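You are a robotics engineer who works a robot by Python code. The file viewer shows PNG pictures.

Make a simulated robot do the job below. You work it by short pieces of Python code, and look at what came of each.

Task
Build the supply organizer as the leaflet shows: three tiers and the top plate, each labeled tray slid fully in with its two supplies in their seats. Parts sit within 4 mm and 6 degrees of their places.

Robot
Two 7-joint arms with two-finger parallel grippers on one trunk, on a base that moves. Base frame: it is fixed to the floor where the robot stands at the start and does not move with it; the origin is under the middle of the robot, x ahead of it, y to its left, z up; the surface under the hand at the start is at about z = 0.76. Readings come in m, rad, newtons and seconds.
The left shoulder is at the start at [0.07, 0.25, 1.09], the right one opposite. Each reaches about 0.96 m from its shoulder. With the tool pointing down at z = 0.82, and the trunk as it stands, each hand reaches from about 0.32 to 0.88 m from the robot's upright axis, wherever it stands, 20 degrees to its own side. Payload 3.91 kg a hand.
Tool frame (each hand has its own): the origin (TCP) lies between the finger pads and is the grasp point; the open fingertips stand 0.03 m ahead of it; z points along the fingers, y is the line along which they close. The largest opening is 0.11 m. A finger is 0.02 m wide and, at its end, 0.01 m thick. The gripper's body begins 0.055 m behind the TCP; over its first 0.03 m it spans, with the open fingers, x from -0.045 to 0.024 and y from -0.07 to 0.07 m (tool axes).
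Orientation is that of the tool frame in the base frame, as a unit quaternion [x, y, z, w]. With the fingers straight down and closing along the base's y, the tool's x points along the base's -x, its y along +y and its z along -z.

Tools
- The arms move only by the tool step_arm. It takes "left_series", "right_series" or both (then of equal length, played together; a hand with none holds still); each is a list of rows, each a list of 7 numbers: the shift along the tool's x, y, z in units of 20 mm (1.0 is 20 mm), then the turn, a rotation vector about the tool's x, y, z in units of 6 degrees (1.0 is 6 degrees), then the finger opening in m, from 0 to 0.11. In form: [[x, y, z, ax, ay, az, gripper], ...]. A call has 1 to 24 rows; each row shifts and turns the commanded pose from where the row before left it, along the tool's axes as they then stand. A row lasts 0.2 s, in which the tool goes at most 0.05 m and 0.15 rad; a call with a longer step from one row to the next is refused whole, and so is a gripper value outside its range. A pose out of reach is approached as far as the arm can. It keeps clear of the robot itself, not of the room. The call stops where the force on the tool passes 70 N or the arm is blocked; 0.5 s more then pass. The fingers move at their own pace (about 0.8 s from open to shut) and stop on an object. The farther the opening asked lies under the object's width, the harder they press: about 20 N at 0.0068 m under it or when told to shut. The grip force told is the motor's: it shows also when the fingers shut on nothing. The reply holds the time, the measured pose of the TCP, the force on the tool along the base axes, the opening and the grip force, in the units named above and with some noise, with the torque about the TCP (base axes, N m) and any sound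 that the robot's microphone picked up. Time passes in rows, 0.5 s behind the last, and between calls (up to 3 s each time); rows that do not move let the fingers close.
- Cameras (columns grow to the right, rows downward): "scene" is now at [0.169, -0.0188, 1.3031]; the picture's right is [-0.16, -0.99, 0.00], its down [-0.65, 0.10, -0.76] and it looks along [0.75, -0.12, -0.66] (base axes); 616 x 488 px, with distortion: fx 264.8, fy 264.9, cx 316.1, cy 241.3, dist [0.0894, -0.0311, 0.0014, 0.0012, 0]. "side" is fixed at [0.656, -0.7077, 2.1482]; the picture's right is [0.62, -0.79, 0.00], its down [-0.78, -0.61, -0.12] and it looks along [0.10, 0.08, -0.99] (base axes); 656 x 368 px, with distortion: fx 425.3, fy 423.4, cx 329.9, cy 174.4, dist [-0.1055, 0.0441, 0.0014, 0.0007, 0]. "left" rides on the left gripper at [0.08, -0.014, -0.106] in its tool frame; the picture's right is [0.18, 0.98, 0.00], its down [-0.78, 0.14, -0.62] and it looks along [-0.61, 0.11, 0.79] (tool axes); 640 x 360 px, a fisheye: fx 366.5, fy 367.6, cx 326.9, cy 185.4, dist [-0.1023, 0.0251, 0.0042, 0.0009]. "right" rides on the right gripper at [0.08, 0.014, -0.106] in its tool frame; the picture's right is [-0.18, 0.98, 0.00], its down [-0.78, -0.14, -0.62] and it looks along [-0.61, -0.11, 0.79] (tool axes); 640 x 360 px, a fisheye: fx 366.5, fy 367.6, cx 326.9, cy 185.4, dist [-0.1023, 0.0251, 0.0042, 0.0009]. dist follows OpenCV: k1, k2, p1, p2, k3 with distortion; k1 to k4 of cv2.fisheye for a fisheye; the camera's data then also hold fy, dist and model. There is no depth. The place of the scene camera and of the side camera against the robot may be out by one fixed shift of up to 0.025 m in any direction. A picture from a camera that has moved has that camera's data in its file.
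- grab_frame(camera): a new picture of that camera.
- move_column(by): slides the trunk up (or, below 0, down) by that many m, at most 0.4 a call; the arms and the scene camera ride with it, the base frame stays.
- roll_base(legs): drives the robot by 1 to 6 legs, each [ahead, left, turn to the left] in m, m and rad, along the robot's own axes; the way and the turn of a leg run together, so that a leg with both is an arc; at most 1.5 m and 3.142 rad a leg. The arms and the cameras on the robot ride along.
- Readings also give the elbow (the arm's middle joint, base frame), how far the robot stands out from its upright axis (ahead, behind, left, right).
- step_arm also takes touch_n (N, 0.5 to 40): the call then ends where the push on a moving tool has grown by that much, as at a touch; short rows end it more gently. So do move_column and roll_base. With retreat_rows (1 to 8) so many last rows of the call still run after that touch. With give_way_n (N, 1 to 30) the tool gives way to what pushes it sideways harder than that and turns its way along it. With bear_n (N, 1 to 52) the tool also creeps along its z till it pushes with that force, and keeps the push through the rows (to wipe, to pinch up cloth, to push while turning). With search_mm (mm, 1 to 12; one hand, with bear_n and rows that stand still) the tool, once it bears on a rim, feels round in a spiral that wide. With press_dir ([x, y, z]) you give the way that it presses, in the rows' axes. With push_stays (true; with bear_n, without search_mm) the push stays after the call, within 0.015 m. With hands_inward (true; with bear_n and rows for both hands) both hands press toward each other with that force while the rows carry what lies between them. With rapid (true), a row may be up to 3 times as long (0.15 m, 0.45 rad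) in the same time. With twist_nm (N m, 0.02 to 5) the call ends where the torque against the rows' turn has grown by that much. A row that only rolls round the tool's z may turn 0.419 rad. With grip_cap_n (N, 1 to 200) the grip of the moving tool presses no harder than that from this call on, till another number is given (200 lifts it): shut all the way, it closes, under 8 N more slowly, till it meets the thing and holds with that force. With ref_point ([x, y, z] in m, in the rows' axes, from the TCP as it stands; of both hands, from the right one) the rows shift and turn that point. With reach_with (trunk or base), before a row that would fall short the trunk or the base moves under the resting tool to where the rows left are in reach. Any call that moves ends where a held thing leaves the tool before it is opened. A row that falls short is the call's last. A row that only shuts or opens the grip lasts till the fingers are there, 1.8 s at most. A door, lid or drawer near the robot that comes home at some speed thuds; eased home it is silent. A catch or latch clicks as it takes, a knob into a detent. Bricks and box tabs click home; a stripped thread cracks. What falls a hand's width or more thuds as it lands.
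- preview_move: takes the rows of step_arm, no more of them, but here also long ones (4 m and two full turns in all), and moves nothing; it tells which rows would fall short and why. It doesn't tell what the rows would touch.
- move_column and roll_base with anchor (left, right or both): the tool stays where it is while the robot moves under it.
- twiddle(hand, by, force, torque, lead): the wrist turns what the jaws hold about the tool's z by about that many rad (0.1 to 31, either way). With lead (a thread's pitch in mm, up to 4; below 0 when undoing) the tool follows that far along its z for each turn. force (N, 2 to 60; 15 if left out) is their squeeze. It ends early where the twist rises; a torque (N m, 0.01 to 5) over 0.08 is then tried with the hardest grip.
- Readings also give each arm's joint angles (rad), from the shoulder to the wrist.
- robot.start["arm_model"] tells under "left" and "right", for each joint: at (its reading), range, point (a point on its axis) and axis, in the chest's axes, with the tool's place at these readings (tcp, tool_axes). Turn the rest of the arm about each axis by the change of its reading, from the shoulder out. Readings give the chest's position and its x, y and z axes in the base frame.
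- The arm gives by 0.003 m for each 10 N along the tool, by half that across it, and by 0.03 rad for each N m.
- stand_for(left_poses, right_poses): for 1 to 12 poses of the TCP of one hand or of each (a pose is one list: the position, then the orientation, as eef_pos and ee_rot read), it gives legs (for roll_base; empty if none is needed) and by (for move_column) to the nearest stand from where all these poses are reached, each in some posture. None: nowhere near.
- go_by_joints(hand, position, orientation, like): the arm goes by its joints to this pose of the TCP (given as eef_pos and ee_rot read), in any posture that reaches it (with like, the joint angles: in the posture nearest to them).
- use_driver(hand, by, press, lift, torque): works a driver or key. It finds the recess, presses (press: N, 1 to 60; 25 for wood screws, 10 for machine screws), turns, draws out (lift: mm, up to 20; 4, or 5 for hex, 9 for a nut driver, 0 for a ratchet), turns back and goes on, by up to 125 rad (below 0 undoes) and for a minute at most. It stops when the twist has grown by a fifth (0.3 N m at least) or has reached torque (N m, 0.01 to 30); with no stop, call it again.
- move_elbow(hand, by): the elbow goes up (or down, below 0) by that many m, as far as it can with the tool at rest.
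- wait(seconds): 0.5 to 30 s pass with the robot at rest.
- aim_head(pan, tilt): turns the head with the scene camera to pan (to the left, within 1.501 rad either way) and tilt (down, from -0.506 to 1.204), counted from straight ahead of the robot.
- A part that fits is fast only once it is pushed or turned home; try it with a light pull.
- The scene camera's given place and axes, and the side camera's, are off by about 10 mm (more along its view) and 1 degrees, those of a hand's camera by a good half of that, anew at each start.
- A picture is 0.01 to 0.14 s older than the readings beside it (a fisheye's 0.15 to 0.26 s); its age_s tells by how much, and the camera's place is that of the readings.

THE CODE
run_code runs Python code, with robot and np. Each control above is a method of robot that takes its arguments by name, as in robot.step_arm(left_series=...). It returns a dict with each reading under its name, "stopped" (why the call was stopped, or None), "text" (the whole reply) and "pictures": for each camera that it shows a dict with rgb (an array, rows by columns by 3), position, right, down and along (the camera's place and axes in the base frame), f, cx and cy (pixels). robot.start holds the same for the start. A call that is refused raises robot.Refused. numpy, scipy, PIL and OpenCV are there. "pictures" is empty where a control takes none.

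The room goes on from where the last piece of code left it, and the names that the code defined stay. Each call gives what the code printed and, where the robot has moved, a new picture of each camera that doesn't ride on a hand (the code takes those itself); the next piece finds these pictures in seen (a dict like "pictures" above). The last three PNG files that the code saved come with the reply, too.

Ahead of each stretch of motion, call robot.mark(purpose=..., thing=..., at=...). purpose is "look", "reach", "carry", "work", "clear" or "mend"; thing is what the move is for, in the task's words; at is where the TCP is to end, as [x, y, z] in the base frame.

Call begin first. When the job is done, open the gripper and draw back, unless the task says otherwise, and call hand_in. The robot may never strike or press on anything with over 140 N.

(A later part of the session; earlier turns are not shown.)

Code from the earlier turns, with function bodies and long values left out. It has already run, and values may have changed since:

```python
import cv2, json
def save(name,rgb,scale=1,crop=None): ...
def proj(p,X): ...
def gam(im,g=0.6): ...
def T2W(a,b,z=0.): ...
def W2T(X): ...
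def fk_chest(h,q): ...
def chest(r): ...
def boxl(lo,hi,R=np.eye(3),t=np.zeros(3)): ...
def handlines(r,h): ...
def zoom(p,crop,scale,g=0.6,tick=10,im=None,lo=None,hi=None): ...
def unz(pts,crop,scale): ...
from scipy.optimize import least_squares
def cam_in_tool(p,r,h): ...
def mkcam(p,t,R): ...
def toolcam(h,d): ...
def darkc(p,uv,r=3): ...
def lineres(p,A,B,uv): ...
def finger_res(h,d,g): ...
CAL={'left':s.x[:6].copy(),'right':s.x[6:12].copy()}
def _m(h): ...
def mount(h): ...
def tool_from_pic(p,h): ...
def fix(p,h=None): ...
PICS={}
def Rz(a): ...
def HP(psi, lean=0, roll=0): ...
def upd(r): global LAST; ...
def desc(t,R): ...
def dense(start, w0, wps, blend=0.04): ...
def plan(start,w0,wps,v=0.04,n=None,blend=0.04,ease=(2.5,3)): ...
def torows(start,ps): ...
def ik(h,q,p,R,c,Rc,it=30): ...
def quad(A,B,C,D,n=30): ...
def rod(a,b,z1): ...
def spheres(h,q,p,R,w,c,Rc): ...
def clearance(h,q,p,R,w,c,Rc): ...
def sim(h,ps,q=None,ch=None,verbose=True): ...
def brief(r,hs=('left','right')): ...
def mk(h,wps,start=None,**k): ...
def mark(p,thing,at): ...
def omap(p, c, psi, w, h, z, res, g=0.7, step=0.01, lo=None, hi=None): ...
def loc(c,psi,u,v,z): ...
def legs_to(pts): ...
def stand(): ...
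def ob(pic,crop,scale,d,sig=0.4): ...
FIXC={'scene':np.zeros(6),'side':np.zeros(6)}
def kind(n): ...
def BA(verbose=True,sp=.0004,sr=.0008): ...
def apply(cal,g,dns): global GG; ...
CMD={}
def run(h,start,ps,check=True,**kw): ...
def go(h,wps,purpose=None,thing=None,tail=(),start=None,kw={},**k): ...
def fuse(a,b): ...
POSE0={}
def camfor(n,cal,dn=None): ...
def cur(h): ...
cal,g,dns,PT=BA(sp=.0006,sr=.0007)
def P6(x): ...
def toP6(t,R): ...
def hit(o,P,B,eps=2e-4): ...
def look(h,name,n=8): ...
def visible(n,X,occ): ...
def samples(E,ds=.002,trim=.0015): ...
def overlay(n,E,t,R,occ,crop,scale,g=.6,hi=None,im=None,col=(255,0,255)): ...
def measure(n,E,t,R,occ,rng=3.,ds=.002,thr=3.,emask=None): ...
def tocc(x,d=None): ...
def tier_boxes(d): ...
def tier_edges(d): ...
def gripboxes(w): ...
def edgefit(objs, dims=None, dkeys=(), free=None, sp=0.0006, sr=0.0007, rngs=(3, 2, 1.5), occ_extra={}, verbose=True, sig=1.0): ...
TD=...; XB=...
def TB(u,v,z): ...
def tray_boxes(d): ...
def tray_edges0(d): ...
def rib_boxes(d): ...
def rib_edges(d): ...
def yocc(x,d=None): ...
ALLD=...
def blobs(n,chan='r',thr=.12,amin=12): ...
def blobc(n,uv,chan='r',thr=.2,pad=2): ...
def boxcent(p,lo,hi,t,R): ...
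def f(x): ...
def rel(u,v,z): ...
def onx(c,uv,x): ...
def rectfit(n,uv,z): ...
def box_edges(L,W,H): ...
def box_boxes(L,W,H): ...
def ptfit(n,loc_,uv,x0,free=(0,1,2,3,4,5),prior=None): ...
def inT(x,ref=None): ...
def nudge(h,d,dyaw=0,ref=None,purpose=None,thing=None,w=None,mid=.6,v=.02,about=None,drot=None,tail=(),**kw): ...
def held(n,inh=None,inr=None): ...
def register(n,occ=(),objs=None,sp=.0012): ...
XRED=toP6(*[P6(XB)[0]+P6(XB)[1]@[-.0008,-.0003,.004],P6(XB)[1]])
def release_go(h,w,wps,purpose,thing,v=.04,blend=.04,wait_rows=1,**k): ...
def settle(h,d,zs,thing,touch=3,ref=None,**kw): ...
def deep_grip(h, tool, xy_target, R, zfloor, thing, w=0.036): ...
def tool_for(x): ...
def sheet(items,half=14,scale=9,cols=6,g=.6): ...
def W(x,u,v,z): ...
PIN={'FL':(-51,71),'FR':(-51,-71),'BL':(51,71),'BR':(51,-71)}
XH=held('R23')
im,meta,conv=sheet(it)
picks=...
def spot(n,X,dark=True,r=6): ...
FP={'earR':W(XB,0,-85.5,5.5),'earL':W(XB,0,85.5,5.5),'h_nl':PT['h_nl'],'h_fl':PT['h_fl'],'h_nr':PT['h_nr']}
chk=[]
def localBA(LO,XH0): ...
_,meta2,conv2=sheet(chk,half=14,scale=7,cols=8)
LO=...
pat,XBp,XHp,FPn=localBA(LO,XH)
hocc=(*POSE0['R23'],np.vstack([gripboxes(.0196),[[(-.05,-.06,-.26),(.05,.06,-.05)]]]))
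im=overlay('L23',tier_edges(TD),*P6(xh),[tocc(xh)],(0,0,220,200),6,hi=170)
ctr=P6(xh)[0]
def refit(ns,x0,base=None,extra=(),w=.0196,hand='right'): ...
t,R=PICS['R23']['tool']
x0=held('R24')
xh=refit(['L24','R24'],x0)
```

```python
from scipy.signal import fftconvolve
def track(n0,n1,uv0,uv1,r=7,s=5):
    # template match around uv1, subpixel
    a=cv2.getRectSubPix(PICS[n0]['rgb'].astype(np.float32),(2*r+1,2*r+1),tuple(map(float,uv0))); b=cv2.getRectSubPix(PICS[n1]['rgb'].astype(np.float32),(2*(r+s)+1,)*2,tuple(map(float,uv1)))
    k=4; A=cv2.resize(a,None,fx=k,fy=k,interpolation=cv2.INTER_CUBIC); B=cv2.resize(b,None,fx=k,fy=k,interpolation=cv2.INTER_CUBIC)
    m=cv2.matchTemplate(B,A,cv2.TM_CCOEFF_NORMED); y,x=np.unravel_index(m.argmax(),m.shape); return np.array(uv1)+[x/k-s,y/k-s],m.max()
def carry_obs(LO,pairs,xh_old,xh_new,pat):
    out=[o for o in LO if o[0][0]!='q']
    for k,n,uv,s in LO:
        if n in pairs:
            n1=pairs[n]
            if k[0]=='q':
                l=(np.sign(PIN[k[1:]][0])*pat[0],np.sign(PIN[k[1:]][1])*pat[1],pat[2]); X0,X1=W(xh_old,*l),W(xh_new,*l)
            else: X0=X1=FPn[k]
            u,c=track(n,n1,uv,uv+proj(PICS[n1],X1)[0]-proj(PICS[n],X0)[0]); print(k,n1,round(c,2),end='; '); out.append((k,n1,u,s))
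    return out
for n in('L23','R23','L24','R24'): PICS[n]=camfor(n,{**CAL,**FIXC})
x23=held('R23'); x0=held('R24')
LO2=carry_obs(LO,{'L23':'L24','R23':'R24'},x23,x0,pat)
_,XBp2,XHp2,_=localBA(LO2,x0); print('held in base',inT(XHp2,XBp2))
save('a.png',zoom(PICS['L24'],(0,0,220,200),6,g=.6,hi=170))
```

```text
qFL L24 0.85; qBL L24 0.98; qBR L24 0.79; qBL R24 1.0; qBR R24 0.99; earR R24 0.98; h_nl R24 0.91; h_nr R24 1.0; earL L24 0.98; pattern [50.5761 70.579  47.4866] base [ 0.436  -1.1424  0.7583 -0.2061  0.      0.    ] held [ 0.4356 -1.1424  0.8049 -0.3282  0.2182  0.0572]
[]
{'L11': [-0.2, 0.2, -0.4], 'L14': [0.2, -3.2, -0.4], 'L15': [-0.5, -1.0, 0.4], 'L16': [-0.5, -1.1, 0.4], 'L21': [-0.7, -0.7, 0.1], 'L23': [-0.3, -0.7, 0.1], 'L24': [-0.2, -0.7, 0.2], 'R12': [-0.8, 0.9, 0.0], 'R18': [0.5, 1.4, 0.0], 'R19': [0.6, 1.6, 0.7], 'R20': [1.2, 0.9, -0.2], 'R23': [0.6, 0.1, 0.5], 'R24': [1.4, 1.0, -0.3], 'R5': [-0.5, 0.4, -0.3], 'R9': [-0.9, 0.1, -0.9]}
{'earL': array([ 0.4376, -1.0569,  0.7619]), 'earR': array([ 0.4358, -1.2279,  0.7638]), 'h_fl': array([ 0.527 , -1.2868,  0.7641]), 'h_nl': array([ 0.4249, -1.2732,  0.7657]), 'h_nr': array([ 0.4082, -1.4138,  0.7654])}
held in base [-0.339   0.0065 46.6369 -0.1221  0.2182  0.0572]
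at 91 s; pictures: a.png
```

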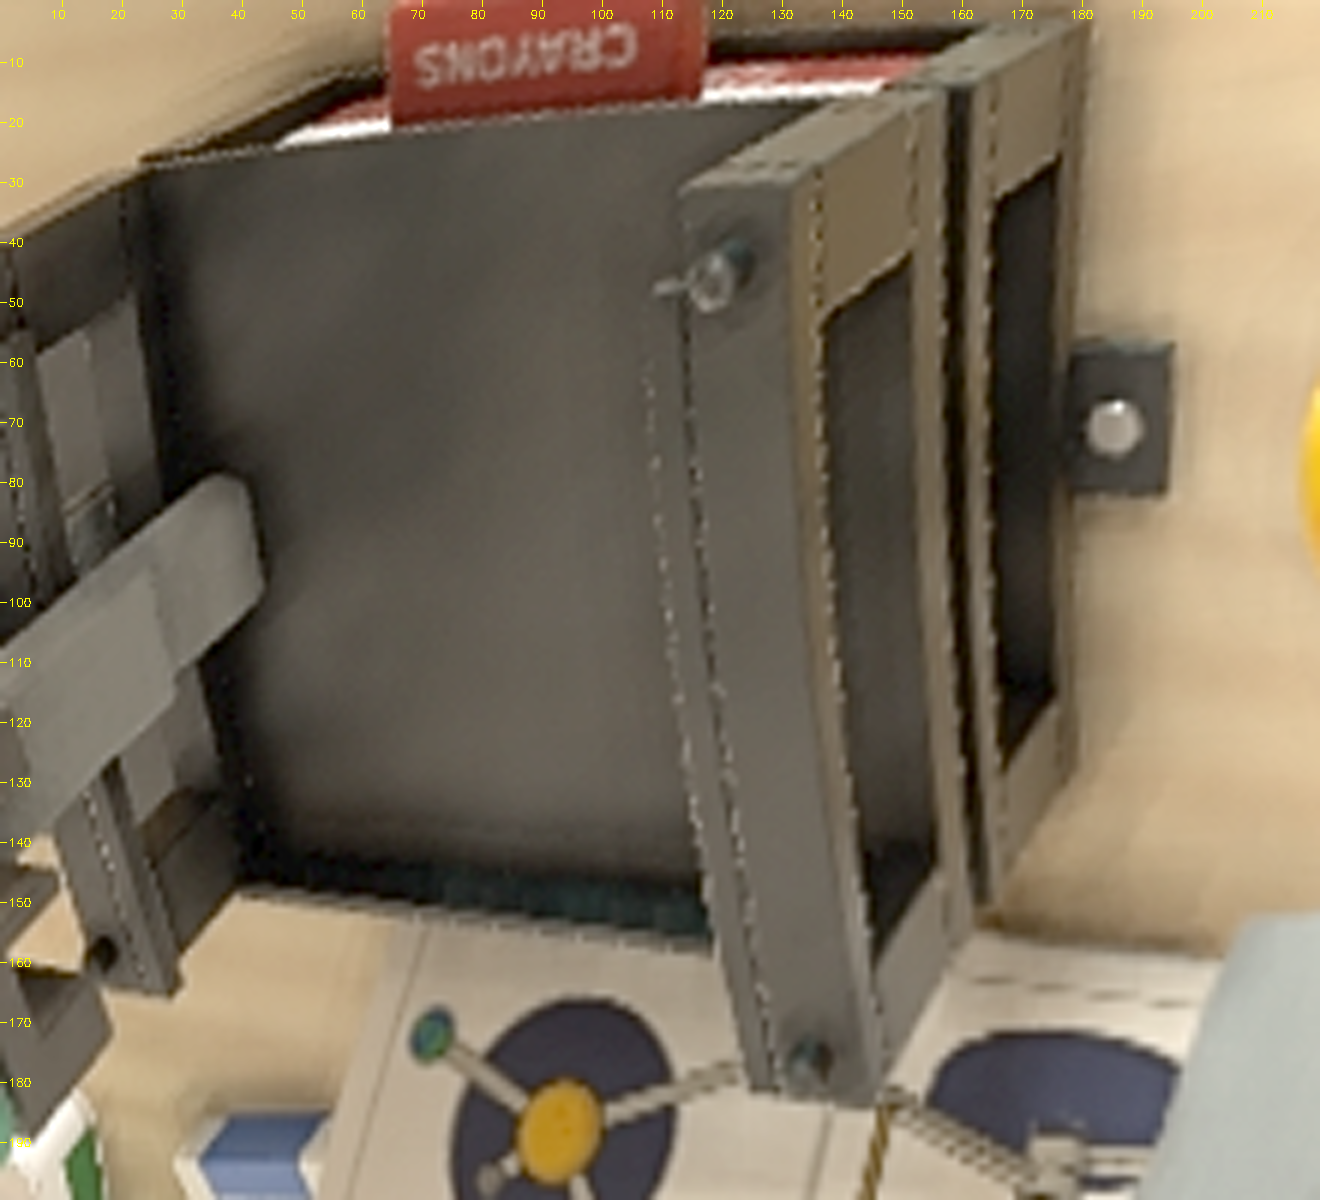

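```python
r=settle('right',(0,0),(-2,-4,-6,-8,-10,-12,-14),'second tier',touch=12)
look('right','R25',6); look('left','L25',8)
x0=XB+[0,0,.0395,0,0,0]
LO3=carry_obs(LO2,{'L24':'L25','R24':'R25'},XHp2,held('R25'),pat)
_,XBp3,XHp3,_=localBA(LO3,held('R25')); print('held in base',inT(XHp3,XBp3))
save('a.png',zoom(PICS['L25'],(0,0,220,200),6,g=.6,hi=170))
```

```text
stopped: stopped in row 7 (right hand): the force on the tool changed by as much as was asked; the commanded pose now lies on the row's line, as far along as the tool got | t 93.5
  right T=[ 0.4361 -1.211   0.8345] psi 179.93 lean 0.34 roll 0.53 | read [ 0.4355 -1.2106  0.8341] F [ 0.3 -0.   0.2] Tq [-0.1   0.06 -0.05] w 0.0193 g 19.8
    q [1.122, 0.243, -1.588, 1.545, -2.005, 1.449, 1.316] elbow [ 0.32 -1.56  1.09]
  chest [-0.089 -1.221  1.255]
   ["right joints allow a turn about the tool's z of: [2.269, -4.363]", "stopped in row 7 (right hand): the force on the tool changed by as much as was asked; the commanded pose now lies on the row's line, as far along as the tool got"]
  miss mm [ 0.6 -0.   7.8] deg [0.06 0.1  0.13]
qFL L25 0.88; qBL L25 0.97; qBR L25 0.96; qBL R25 1.0; qBR R25 0.92; earR R25 0.98; h_nl R25 0.88; h_nr R25 1.0; earL L25 0.98; pattern [50.5327 70.5397 47.504 ] base [ 0.4359 -1.1426  0.7583 -0.2041  0.      0.    ] held [ 0.4362 -1.1412  0.7985 -0.4497  0.1282  0.4521]
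[('qBL', 'L25', np.float64(2.3)), ('qBR', 'L25', np.float64(1.5))]
{'L11': [-0.2, 0.1, -0.3], 'L14': [0.2, -3.4, -0.5], 'L15': [-0.5, -1.2, 0.3], 'L16': [-0.5, -1.3, 0.3], 'L21': [-0.8, -0.7, 0.2], 'L23': [-0.3, -0.8, 0.1], 'L24': [-0.1, -0.7, 0.2], 'L25': [-0.2, -0.2, 0.1], 'R12': [-0.8, 0.8, -0.0], 'R18': [0.4, 1.2, -0.0], 'R19': [0.5, 1.5, 0.6], 'R20': [1.2, 0.8, -0.2], 'R23': [0.5, -0.0, 0.4], 'R24': [1.1, 0.8, -0.6], 'R25': [0.8, 1.3, 0.4], 'R5': [-0.6, 0.4, -0.4], 'R9': [-0.8, 0.0, -0.9]}
{'earL': array([ 0.4375, -1.0569,  0.762 ]), 'earR': array([ 0.4356, -1.228 ,  0.764 ]), 'h_fl': array([ 0.527 , -1.287 ,  0.7641]), 'h_nl': array([ 0.4249, -1.2733,  0.7657]), 'h_nr': array([ 0.4082, -1.4138,  0.7654])}
held in base [ 0.3088  1.3148 40.2114 -0.2456  0.1282  0.4521]
at 93 s; pictures: scene, side, a.png
```

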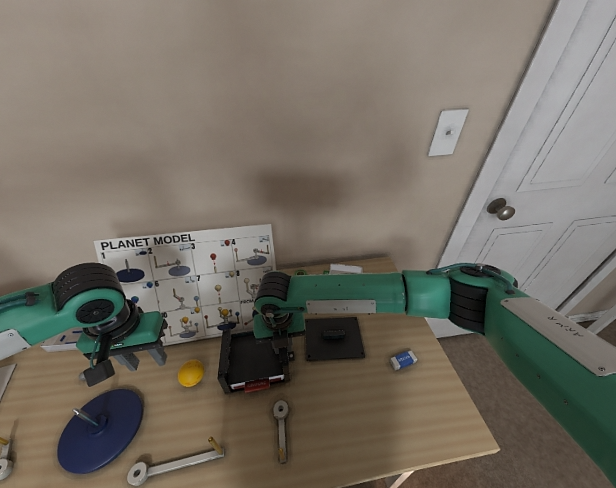

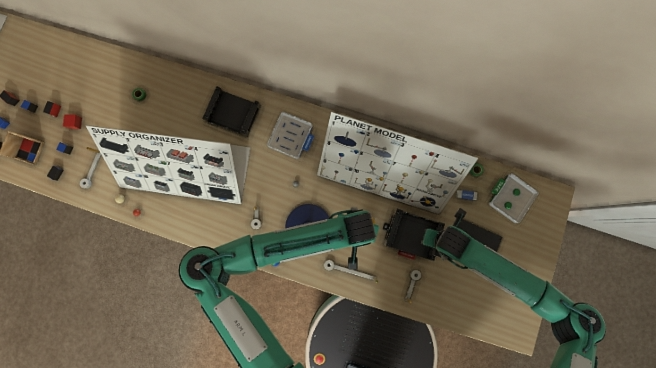

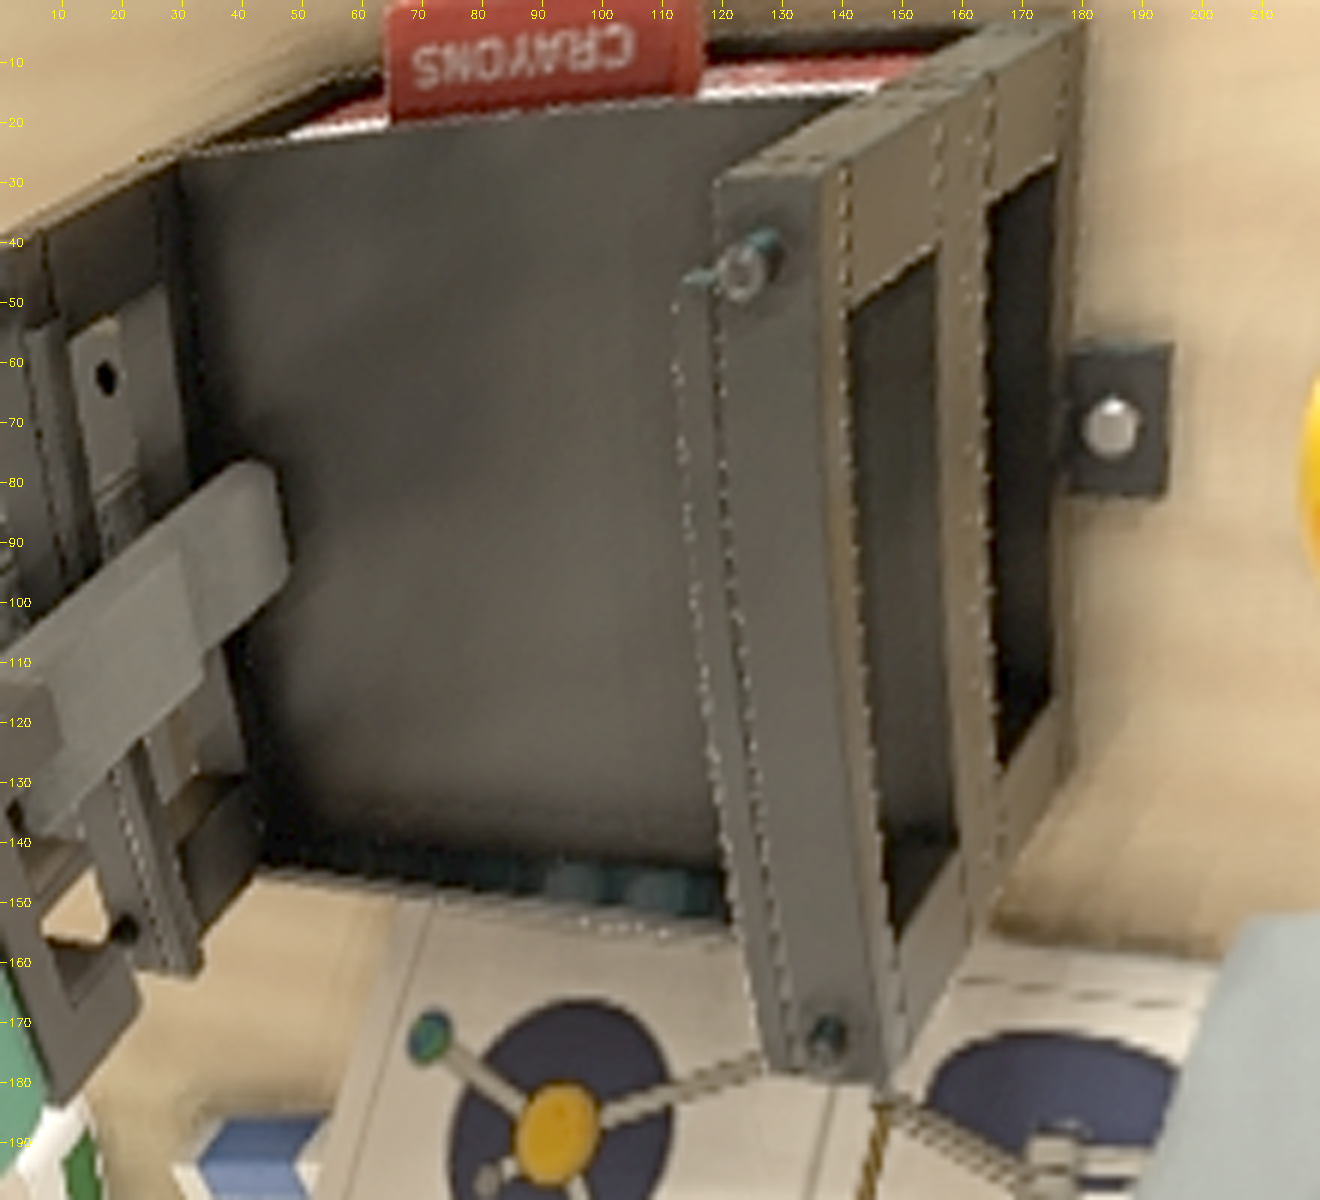

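```python
X2=XB+[0,0,.0395,0,0,0]
gG=T2W(.6723,-1.3685,.885)
st=cur('right'); t,R=st
wps=[(t+[0,0,.085],R,.036),(T2W(.58,-1.33,.93),HP(-140),.06),(gG,HP(-108.5),.08)]
ps=plan(st,.036,wps,v=.045,blend=.035); q=sim('right',ps)
ps2=plan(ps[-1][:2],.08,[(gG-[0,0,.088],HP(-108.5),.075)]); q=sim('right',ps2,q)
print(robot.preview_move(right_series=torows(st,ps+ps2))['text'])
for lean in(0,12,20):
  for psi in(0,-30):
    ps3=plan(st,.036,[(t+[0,0,.085],R,.036),(T2W(.6,-1.33,.93),HP(-80),.06),(T2W(.704,-1.289,.88),HP(psi,lean),.06),(T2W(.704,-1.289,.80),HP(psi,lean),.06)],v=.14)
    ps3=plan(st,.036,[(t+[0,0,.085],R,.036),(T2W(.6,-1.33,.93),HP(-80),.06),(T2W(.704,-1.289,.88),HP(psi,lean),.06),(T2W(.704,-1.289,.80),HP(psi,lean),.06)],v=.045)
    print(lean,psi); sim('right',ps3); print('   ',robot.preview_move(right_series=torows(st,ps3[1::2]+ps3[-1:]))['text'])
```

```text
right n 13 ikerr 0.0002 margin 0.45 q [ 1.31  0.21 -1.54  0.79 -1.74  1.37 -0.68] elbow [ 0.35 -1.55  1.15] {'planet': (0.031, 'cam', 8), 'wall': (0.025, 'body', 12)}
right n 5 ikerr 0.0001 margin 0.50 q [ 1.2   0.1  -1.55  0.53 -1.75  1.25 -0.81] elbow [ 0.34 -1.5   1.11] {'planet': (0.04, 'cam', 4), 'wall': (0.025, 'body', 4)}
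every row is in reach
0 0
right n 28 ikerr 0.0216 margin 0.09 q [ 1.21 -0.19 -1.48  0.12 -1.78  1.21 -2.83] elbow [ 0.34 -1.38  1.12] {'planet': (0.009, 'body', 27), 'wall': (0.015, 'fore', 24)}
    right hand would fall short: row 13, 14, 15 (row 13: the arm is stretched; short by 0.035 m and 0.105 rad; the last pose is in reach with the trunk moved by -0.1 m; with reach_with the robot looks for a place from which the rows are in reach)
0 -30
right n 24 ikerr 0.0216 margin 0.07 q [ 1.22 -0.2  -1.56  0.11 -1.69  1.2  -2.31] elbow [ 0.34 -1.38  1.12] {'planet': (0.0, 'cam', 22), 'wall': (0.011, 'body', 23)}
    right hand would fall short: row 11, 12, 13 (row 11: joint 4 at its end (1 is at the shoulder); short by 0.028 m and 0.07 rad; the last pose is in reach with the trunk moved by -0.1 m; with reach_with the robot looks for a place from which the rows are in reach)
12 0
right n 28 ikerr 0.0001 margin 0.34 q [ 1.22 -0.06 -1.66  0.42 -1.77  1.04 -2.6 ] elbow [ 0.34 -1.43  1.12] {'planet': (0.008, 'body', 25), 'wall': (0.043, 'wrist', 27)}
    every row is in reach
12 -30
right n 25 ikerr 0.0003 margin 0.07 q [ 1.21 -0.24 -1.66  0.1  -1.79  1.09 -2.2 ] elbow [ 0.33 -1.37  1.12] {'planet': (-0.011, 'cam', 24), 'wall': (0.025, 'body', 22)}
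    right hand would fall short: row 13 (row 13: joint 4 at its end (1 is at the shoulder); short by 0.009 m and 0.0 rad; the last pose is in reach with the trunk moved by -0.05 m; with reach_with the robot looks for a place from which the rows are in reach)
20 0
right n 28 ikerr 0.0002 margin 0.45 q [ 1.23  0.04 -1.74  0.66 -1.9   0.92 -2.37] elbow [ 0.35 -1.48  1.12] {'planet': (0.01, 'body', 24), 'wall': (0.042, 'finger', 25)}
    every row is in reach
20 -30
right n 25 ikerr 0.0002 margin 0.32 q [ 1.23 -0.08 -1.77  0.48 -1.95  1.06 -1.89] elbow [ 0.34 -1.43  1.12] {'planet': (-0.017, 'cam', 24), 'wall': (0.025, 'finger', 24)}
    every row is in reach
at 93 s; pictures: scene, side
```

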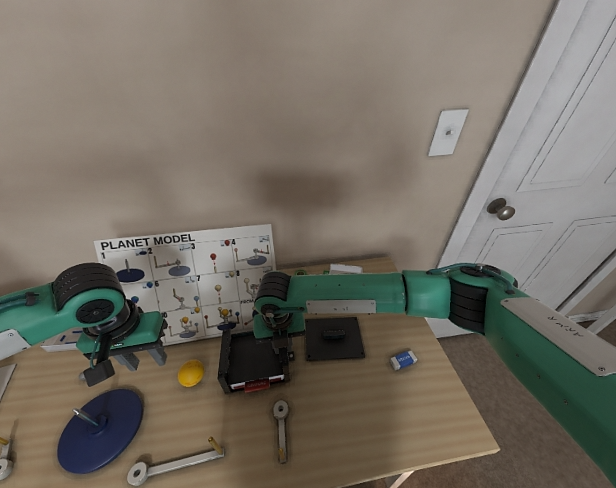

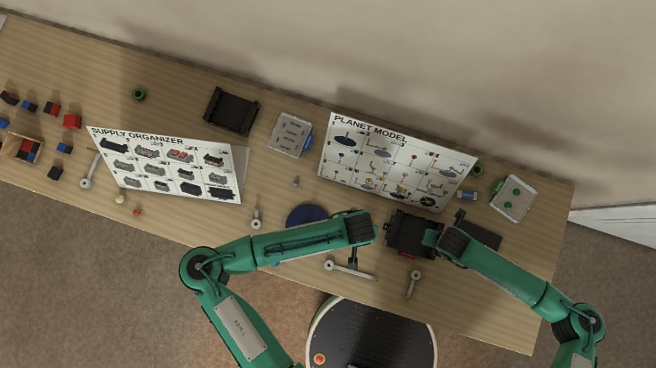

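```python
f=lambda t,R:[(t+[0,0,.085],R,.036),(T2W(.54,-1.36,.93),HP(-140),.06),(gG,HP(-108.5),.08)]
st=cur('right'); sim('right',plan(st,.036,f(*st),v=.045,blend=.035))
r=release_go('right',.036,f,'reach','tape tray',v=.045,blend=.035)
look('right','R26',10); look('left','L26',8)
save('a.png',gam(PICS['R26']['rgb'],.7),2.5); save('b.png',zoom(PICS['L26'],(0,0,220,200),6,g=.6,hi=170))
```

```text
right n 13 ikerr 0.0000 margin 0.45 q [ 1.31  0.21 -1.54  0.78 -1.73  1.37 -0.69] elbow [ 0.35 -1.54  1.15] {'planet': (0.041, 'cam', 10), 'wall': (0.025, 'body', 12)}
stopped: None | t 97.0
  right T=[ 0.6704 -1.3698  0.8873] psi -108.46 lean 0.11 roll 0.31 | read [ 0.6703 -1.3698  0.8866] F [0.8 0.4 0.1] Tq [-0.01  0.04 -0.01] w 0.0794 g 0.0
    q [1.311, 0.22, -1.536, 0.803, -1.745, 1.372, -0.675] elbow [ 0.35 -1.55  1.16]
  chest [-0.09  -1.222  1.255]
   ["right joints allow a turn about the tool's z of: [3.665, -2.269]"]
  miss mm [-1.9 -1.3  2.3] deg [-0.2  -0.26  0.04]
at 97 s; pictures: scene, side, a.png, b.png
```

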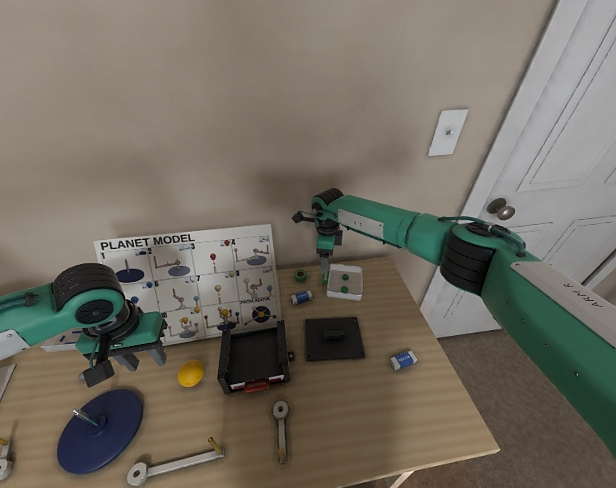

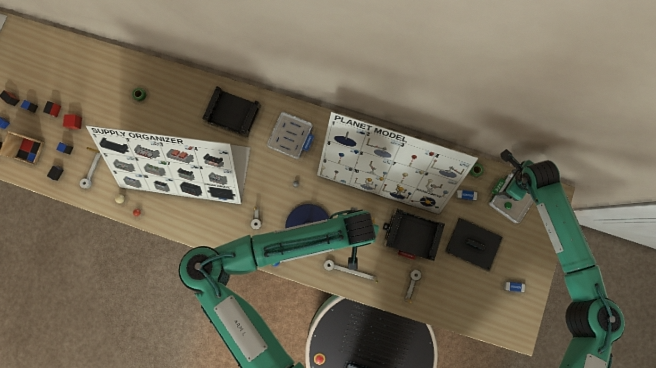

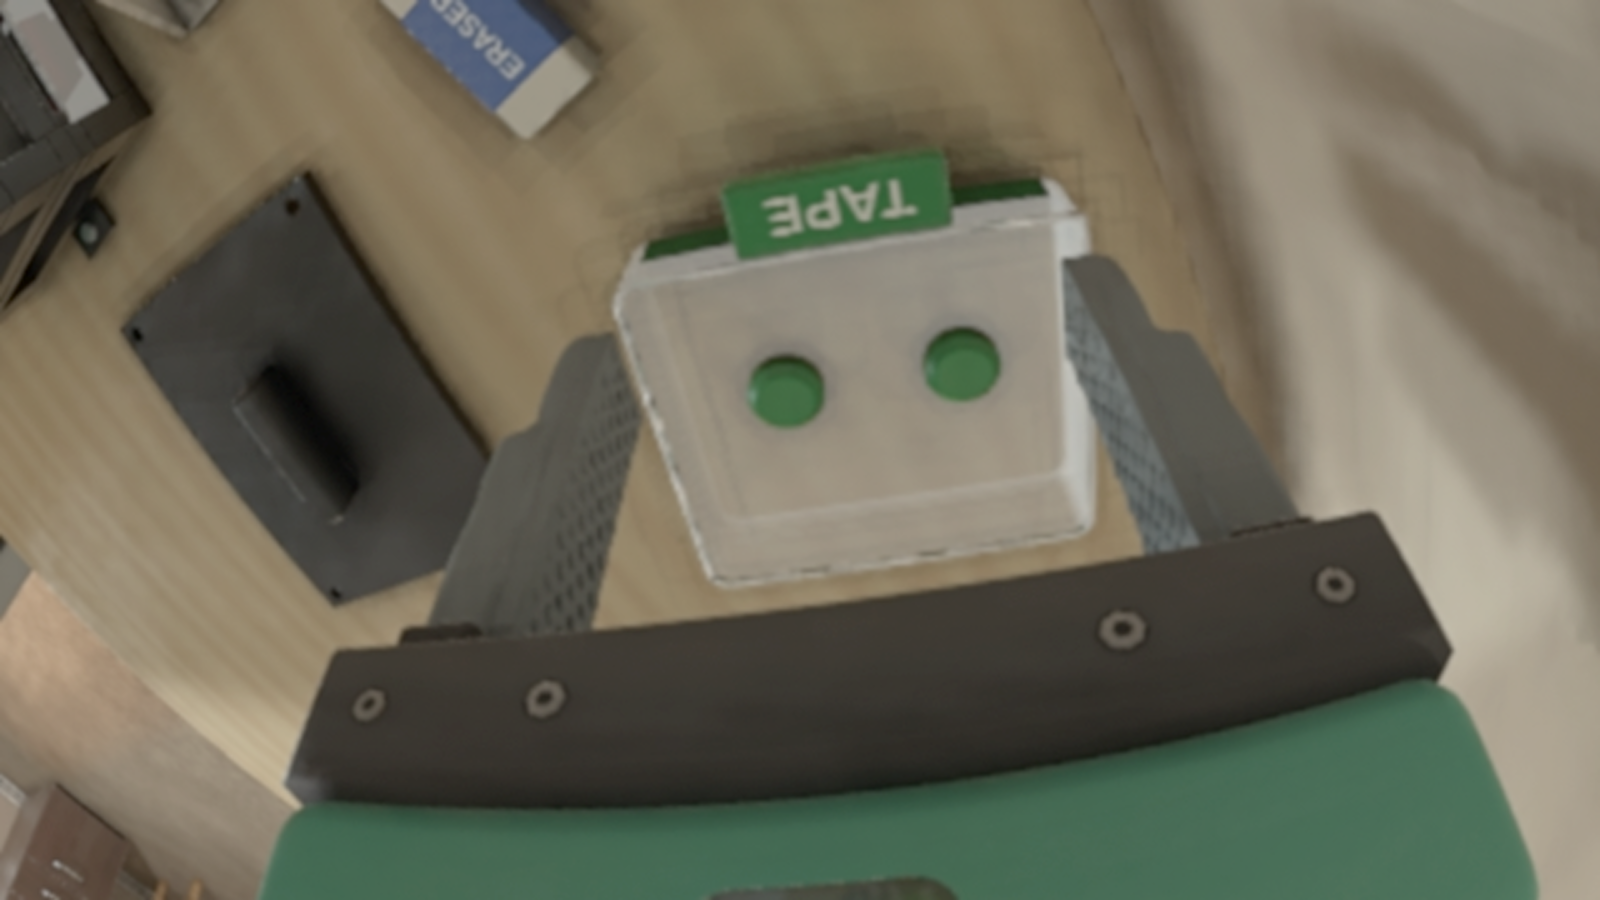

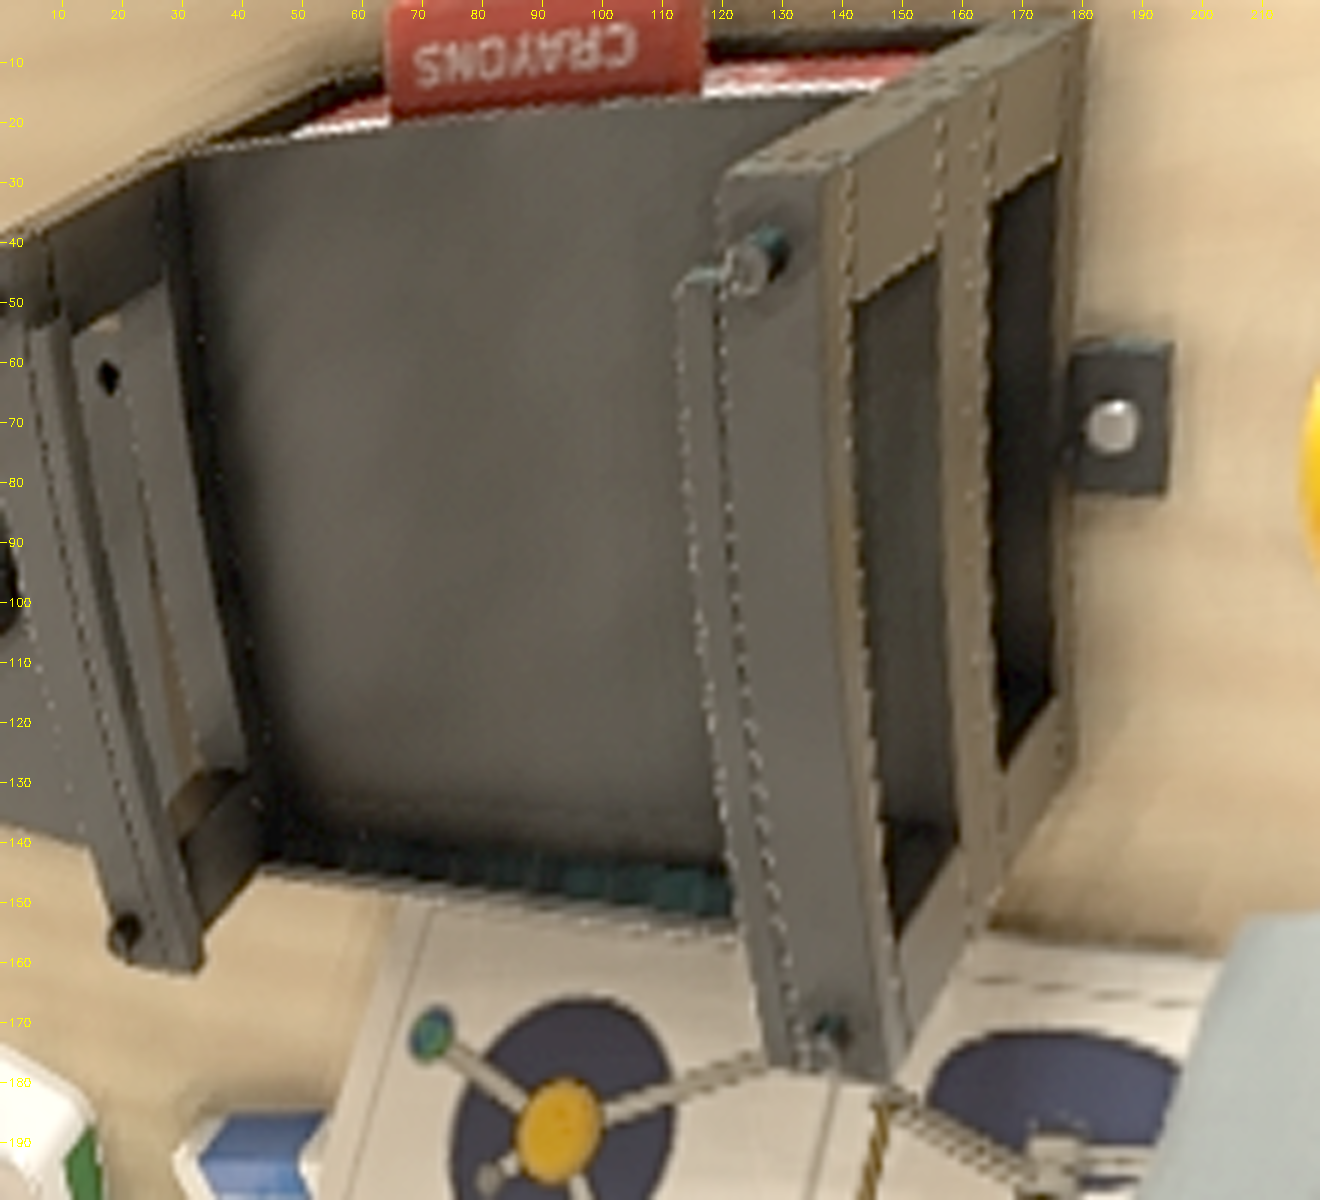

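```python
GC=np.array([.6507,-1.433]); GPSI=-108.5
save('a.png',np.hstack([omap(PICS['R26'],GC,GPSI,.16,.17,.7895,.0002),omap(PICS['R26'],GC,GPSI,.16,.17,.7625,.0002)]))
save('b.png',zoom(PICS['R26'],(235,50,445,245),7,g=.8))
```

```text
at 97 s; pictures: a.png, b.png
```

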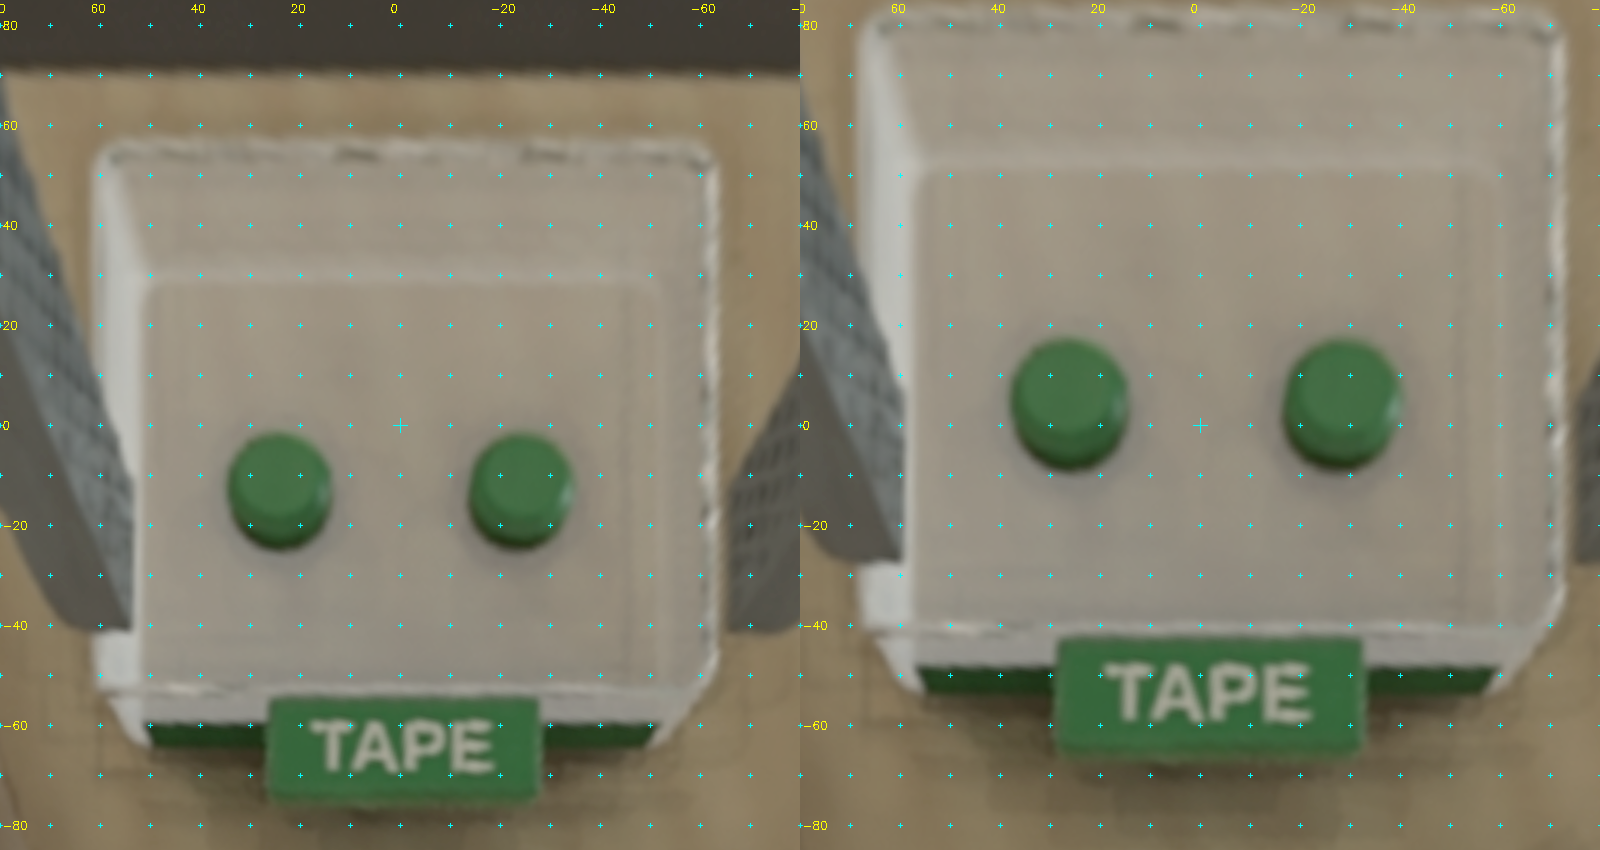

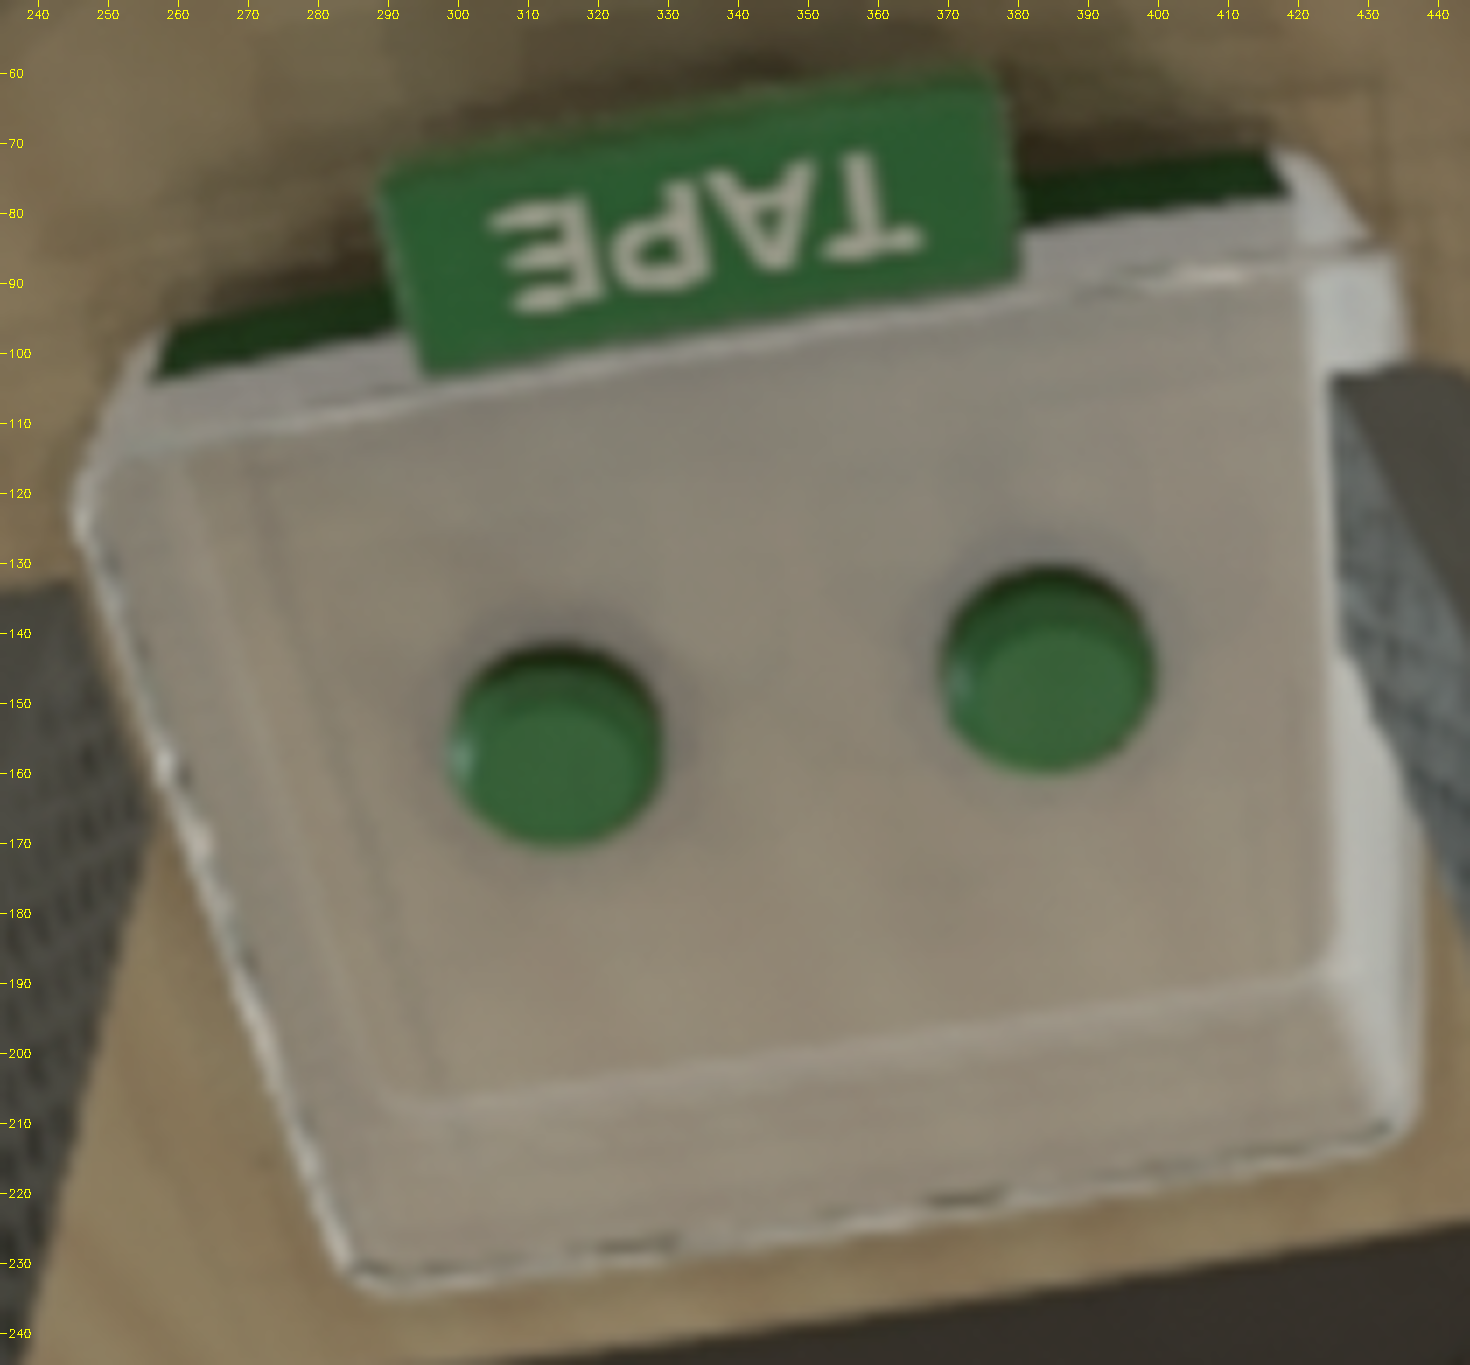

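```python
tgt=loc(GC,GPSI,-.0668,-.001,.7985)
st=cur('right')
r=go('right',[(tgt+[0,0,.04],HP(GPSI),.076),(tgt,HP(GPSI),.072)],'reach','tape tray',start=st,tail=[0],v=.026)
look('right','R27',10); save('a.png',gam(PICS['R27']['rgb'],.7),2.5)
```

```text
stopped: None | t 100.2
  right T=[ 0.6711 -1.3679  0.7965] psi -108.30 lean -0.09 roll -0.34 | read [ 0.6708 -1.3676  0.7966] F [-0.3  1.   0.6] Tq [ 0.03 -0.02  0.  ] w 0.0554 g 20.3
    q [1.201, 0.093, -1.546, 0.527, -1.749, 1.248, -0.815] elbow [ 0.34 -1.5   1.11]
  chest [-0.09  -1.222  1.255]
   ["right joints allow a turn about the tool's z of: [3.84, -2.094]"]
  miss mm [ 0.2  1.4 -2. ] deg [0.19 0.3  0.2 ]
at 100 s; pictures: scene, side, a.png
```

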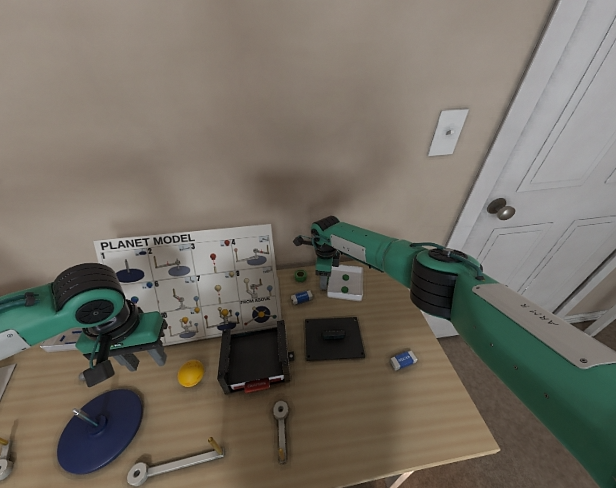

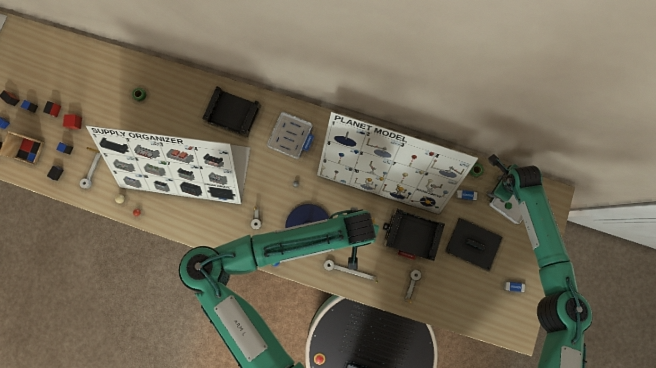

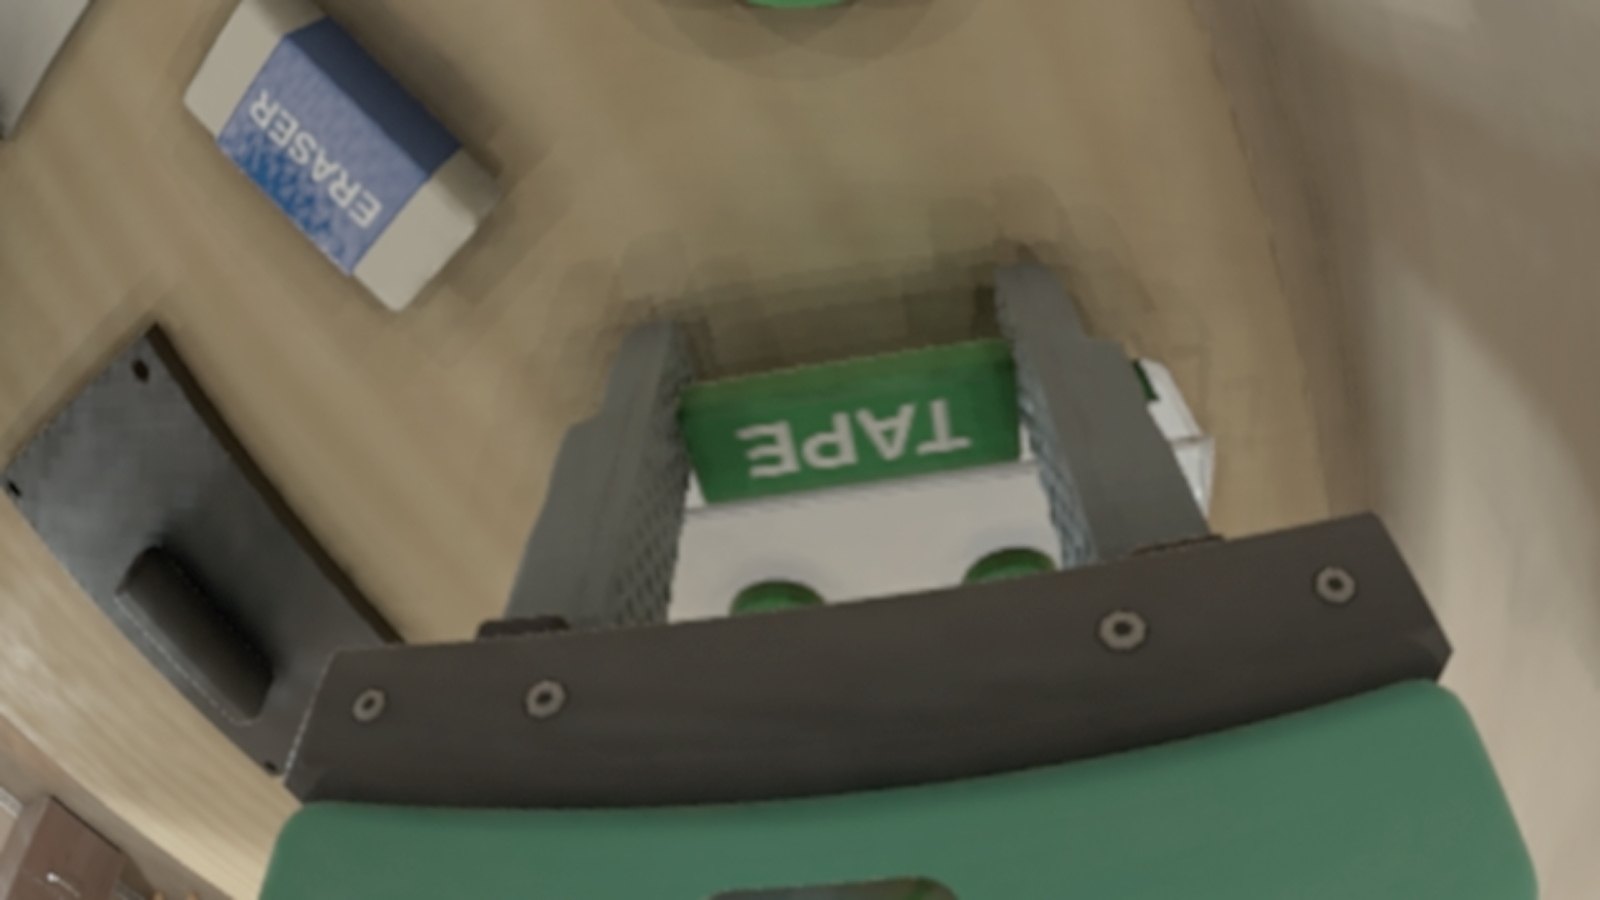

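```python
t,R=POSE0['R27']; XG0=np.r_[W2T(t+R@[-.0688,0,0])[:2],.7585,GPSI+.2,0,0]
INH=R.T@(P6(XG0)[0]-t); INHR=R.T@P6(XG0)[1]; print(INH)
XGh=toP6(W(XB,-59-7-55,0,39.5+5+4),P6(XB)[1])
hov,Rh=tool_for(XGh); print(desc(hov,Rh))
t,R=CMD['right']
wps=[(t+[0,0,.085],R,0),(T2W(.46,-1.34,.935),HP(-62),0),(hov+[0,0,.10],Rh,0),(hov,Rh,0)]
st,ps=mk('right',wps,v=.045,blend=.035); sim('right',ps)
r=go('right',wps,'carry','tape tray',v=.045,blend=.035)
look('right','R28',10); look('left','L28',10); look('scene','C28',6); look('side','S28',6)
save('a.png',gam(PICS['R28']['rgb'],.7),2.5); save('b.png',zoom(PICS['L28'],(0,0,220,200),6,g=.7,hi=220)); save('c.png',zoom(PICS['C28'],(190,300,330,450),8,hi=200))
```

```text
[-0.0689  0.0002  0.0379]
T=[ 0.2467 -1.1412  0.8448] psi -0.26 lean -0.09 roll -0.34
right n 20 ikerr 0.0001 margin 0.47 q [ 1.22  0.07 -1.88  1.89 -2.01  1.4  -1.24] elbow [ 0.34 -1.49  1.11] {'planet': (0.036, 'cam', 3), 'pins': (0.033, 'finger', 19), 'wall': (0.026, 'body', 1)}
stopped: None | t 104.6
  right T=[ 0.2469 -1.1407  0.8453] psi -0.20 lean -0.36 roll 0.22 | read [ 0.2463 -1.1403  0.845 ] F [-0.4 -0.9 -0.3] Tq [-0.    0.04  0.01] w 0.0554 g 20.2
    q [1.215, 0.073, -1.869, 1.895, -2.016, 1.391, -1.243] elbow [ 0.34 -1.49  1.11]
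  chest [-0.09  -1.221  1.255]
   ["right joints allow a turn about the tool's z of: [4.712, -1.92]"]
  miss mm [0.2 0.5 0.5] deg [0.57 0.27 0.06]
at 105 s; pictures: scene, side, a.png, b.png, c.png
```

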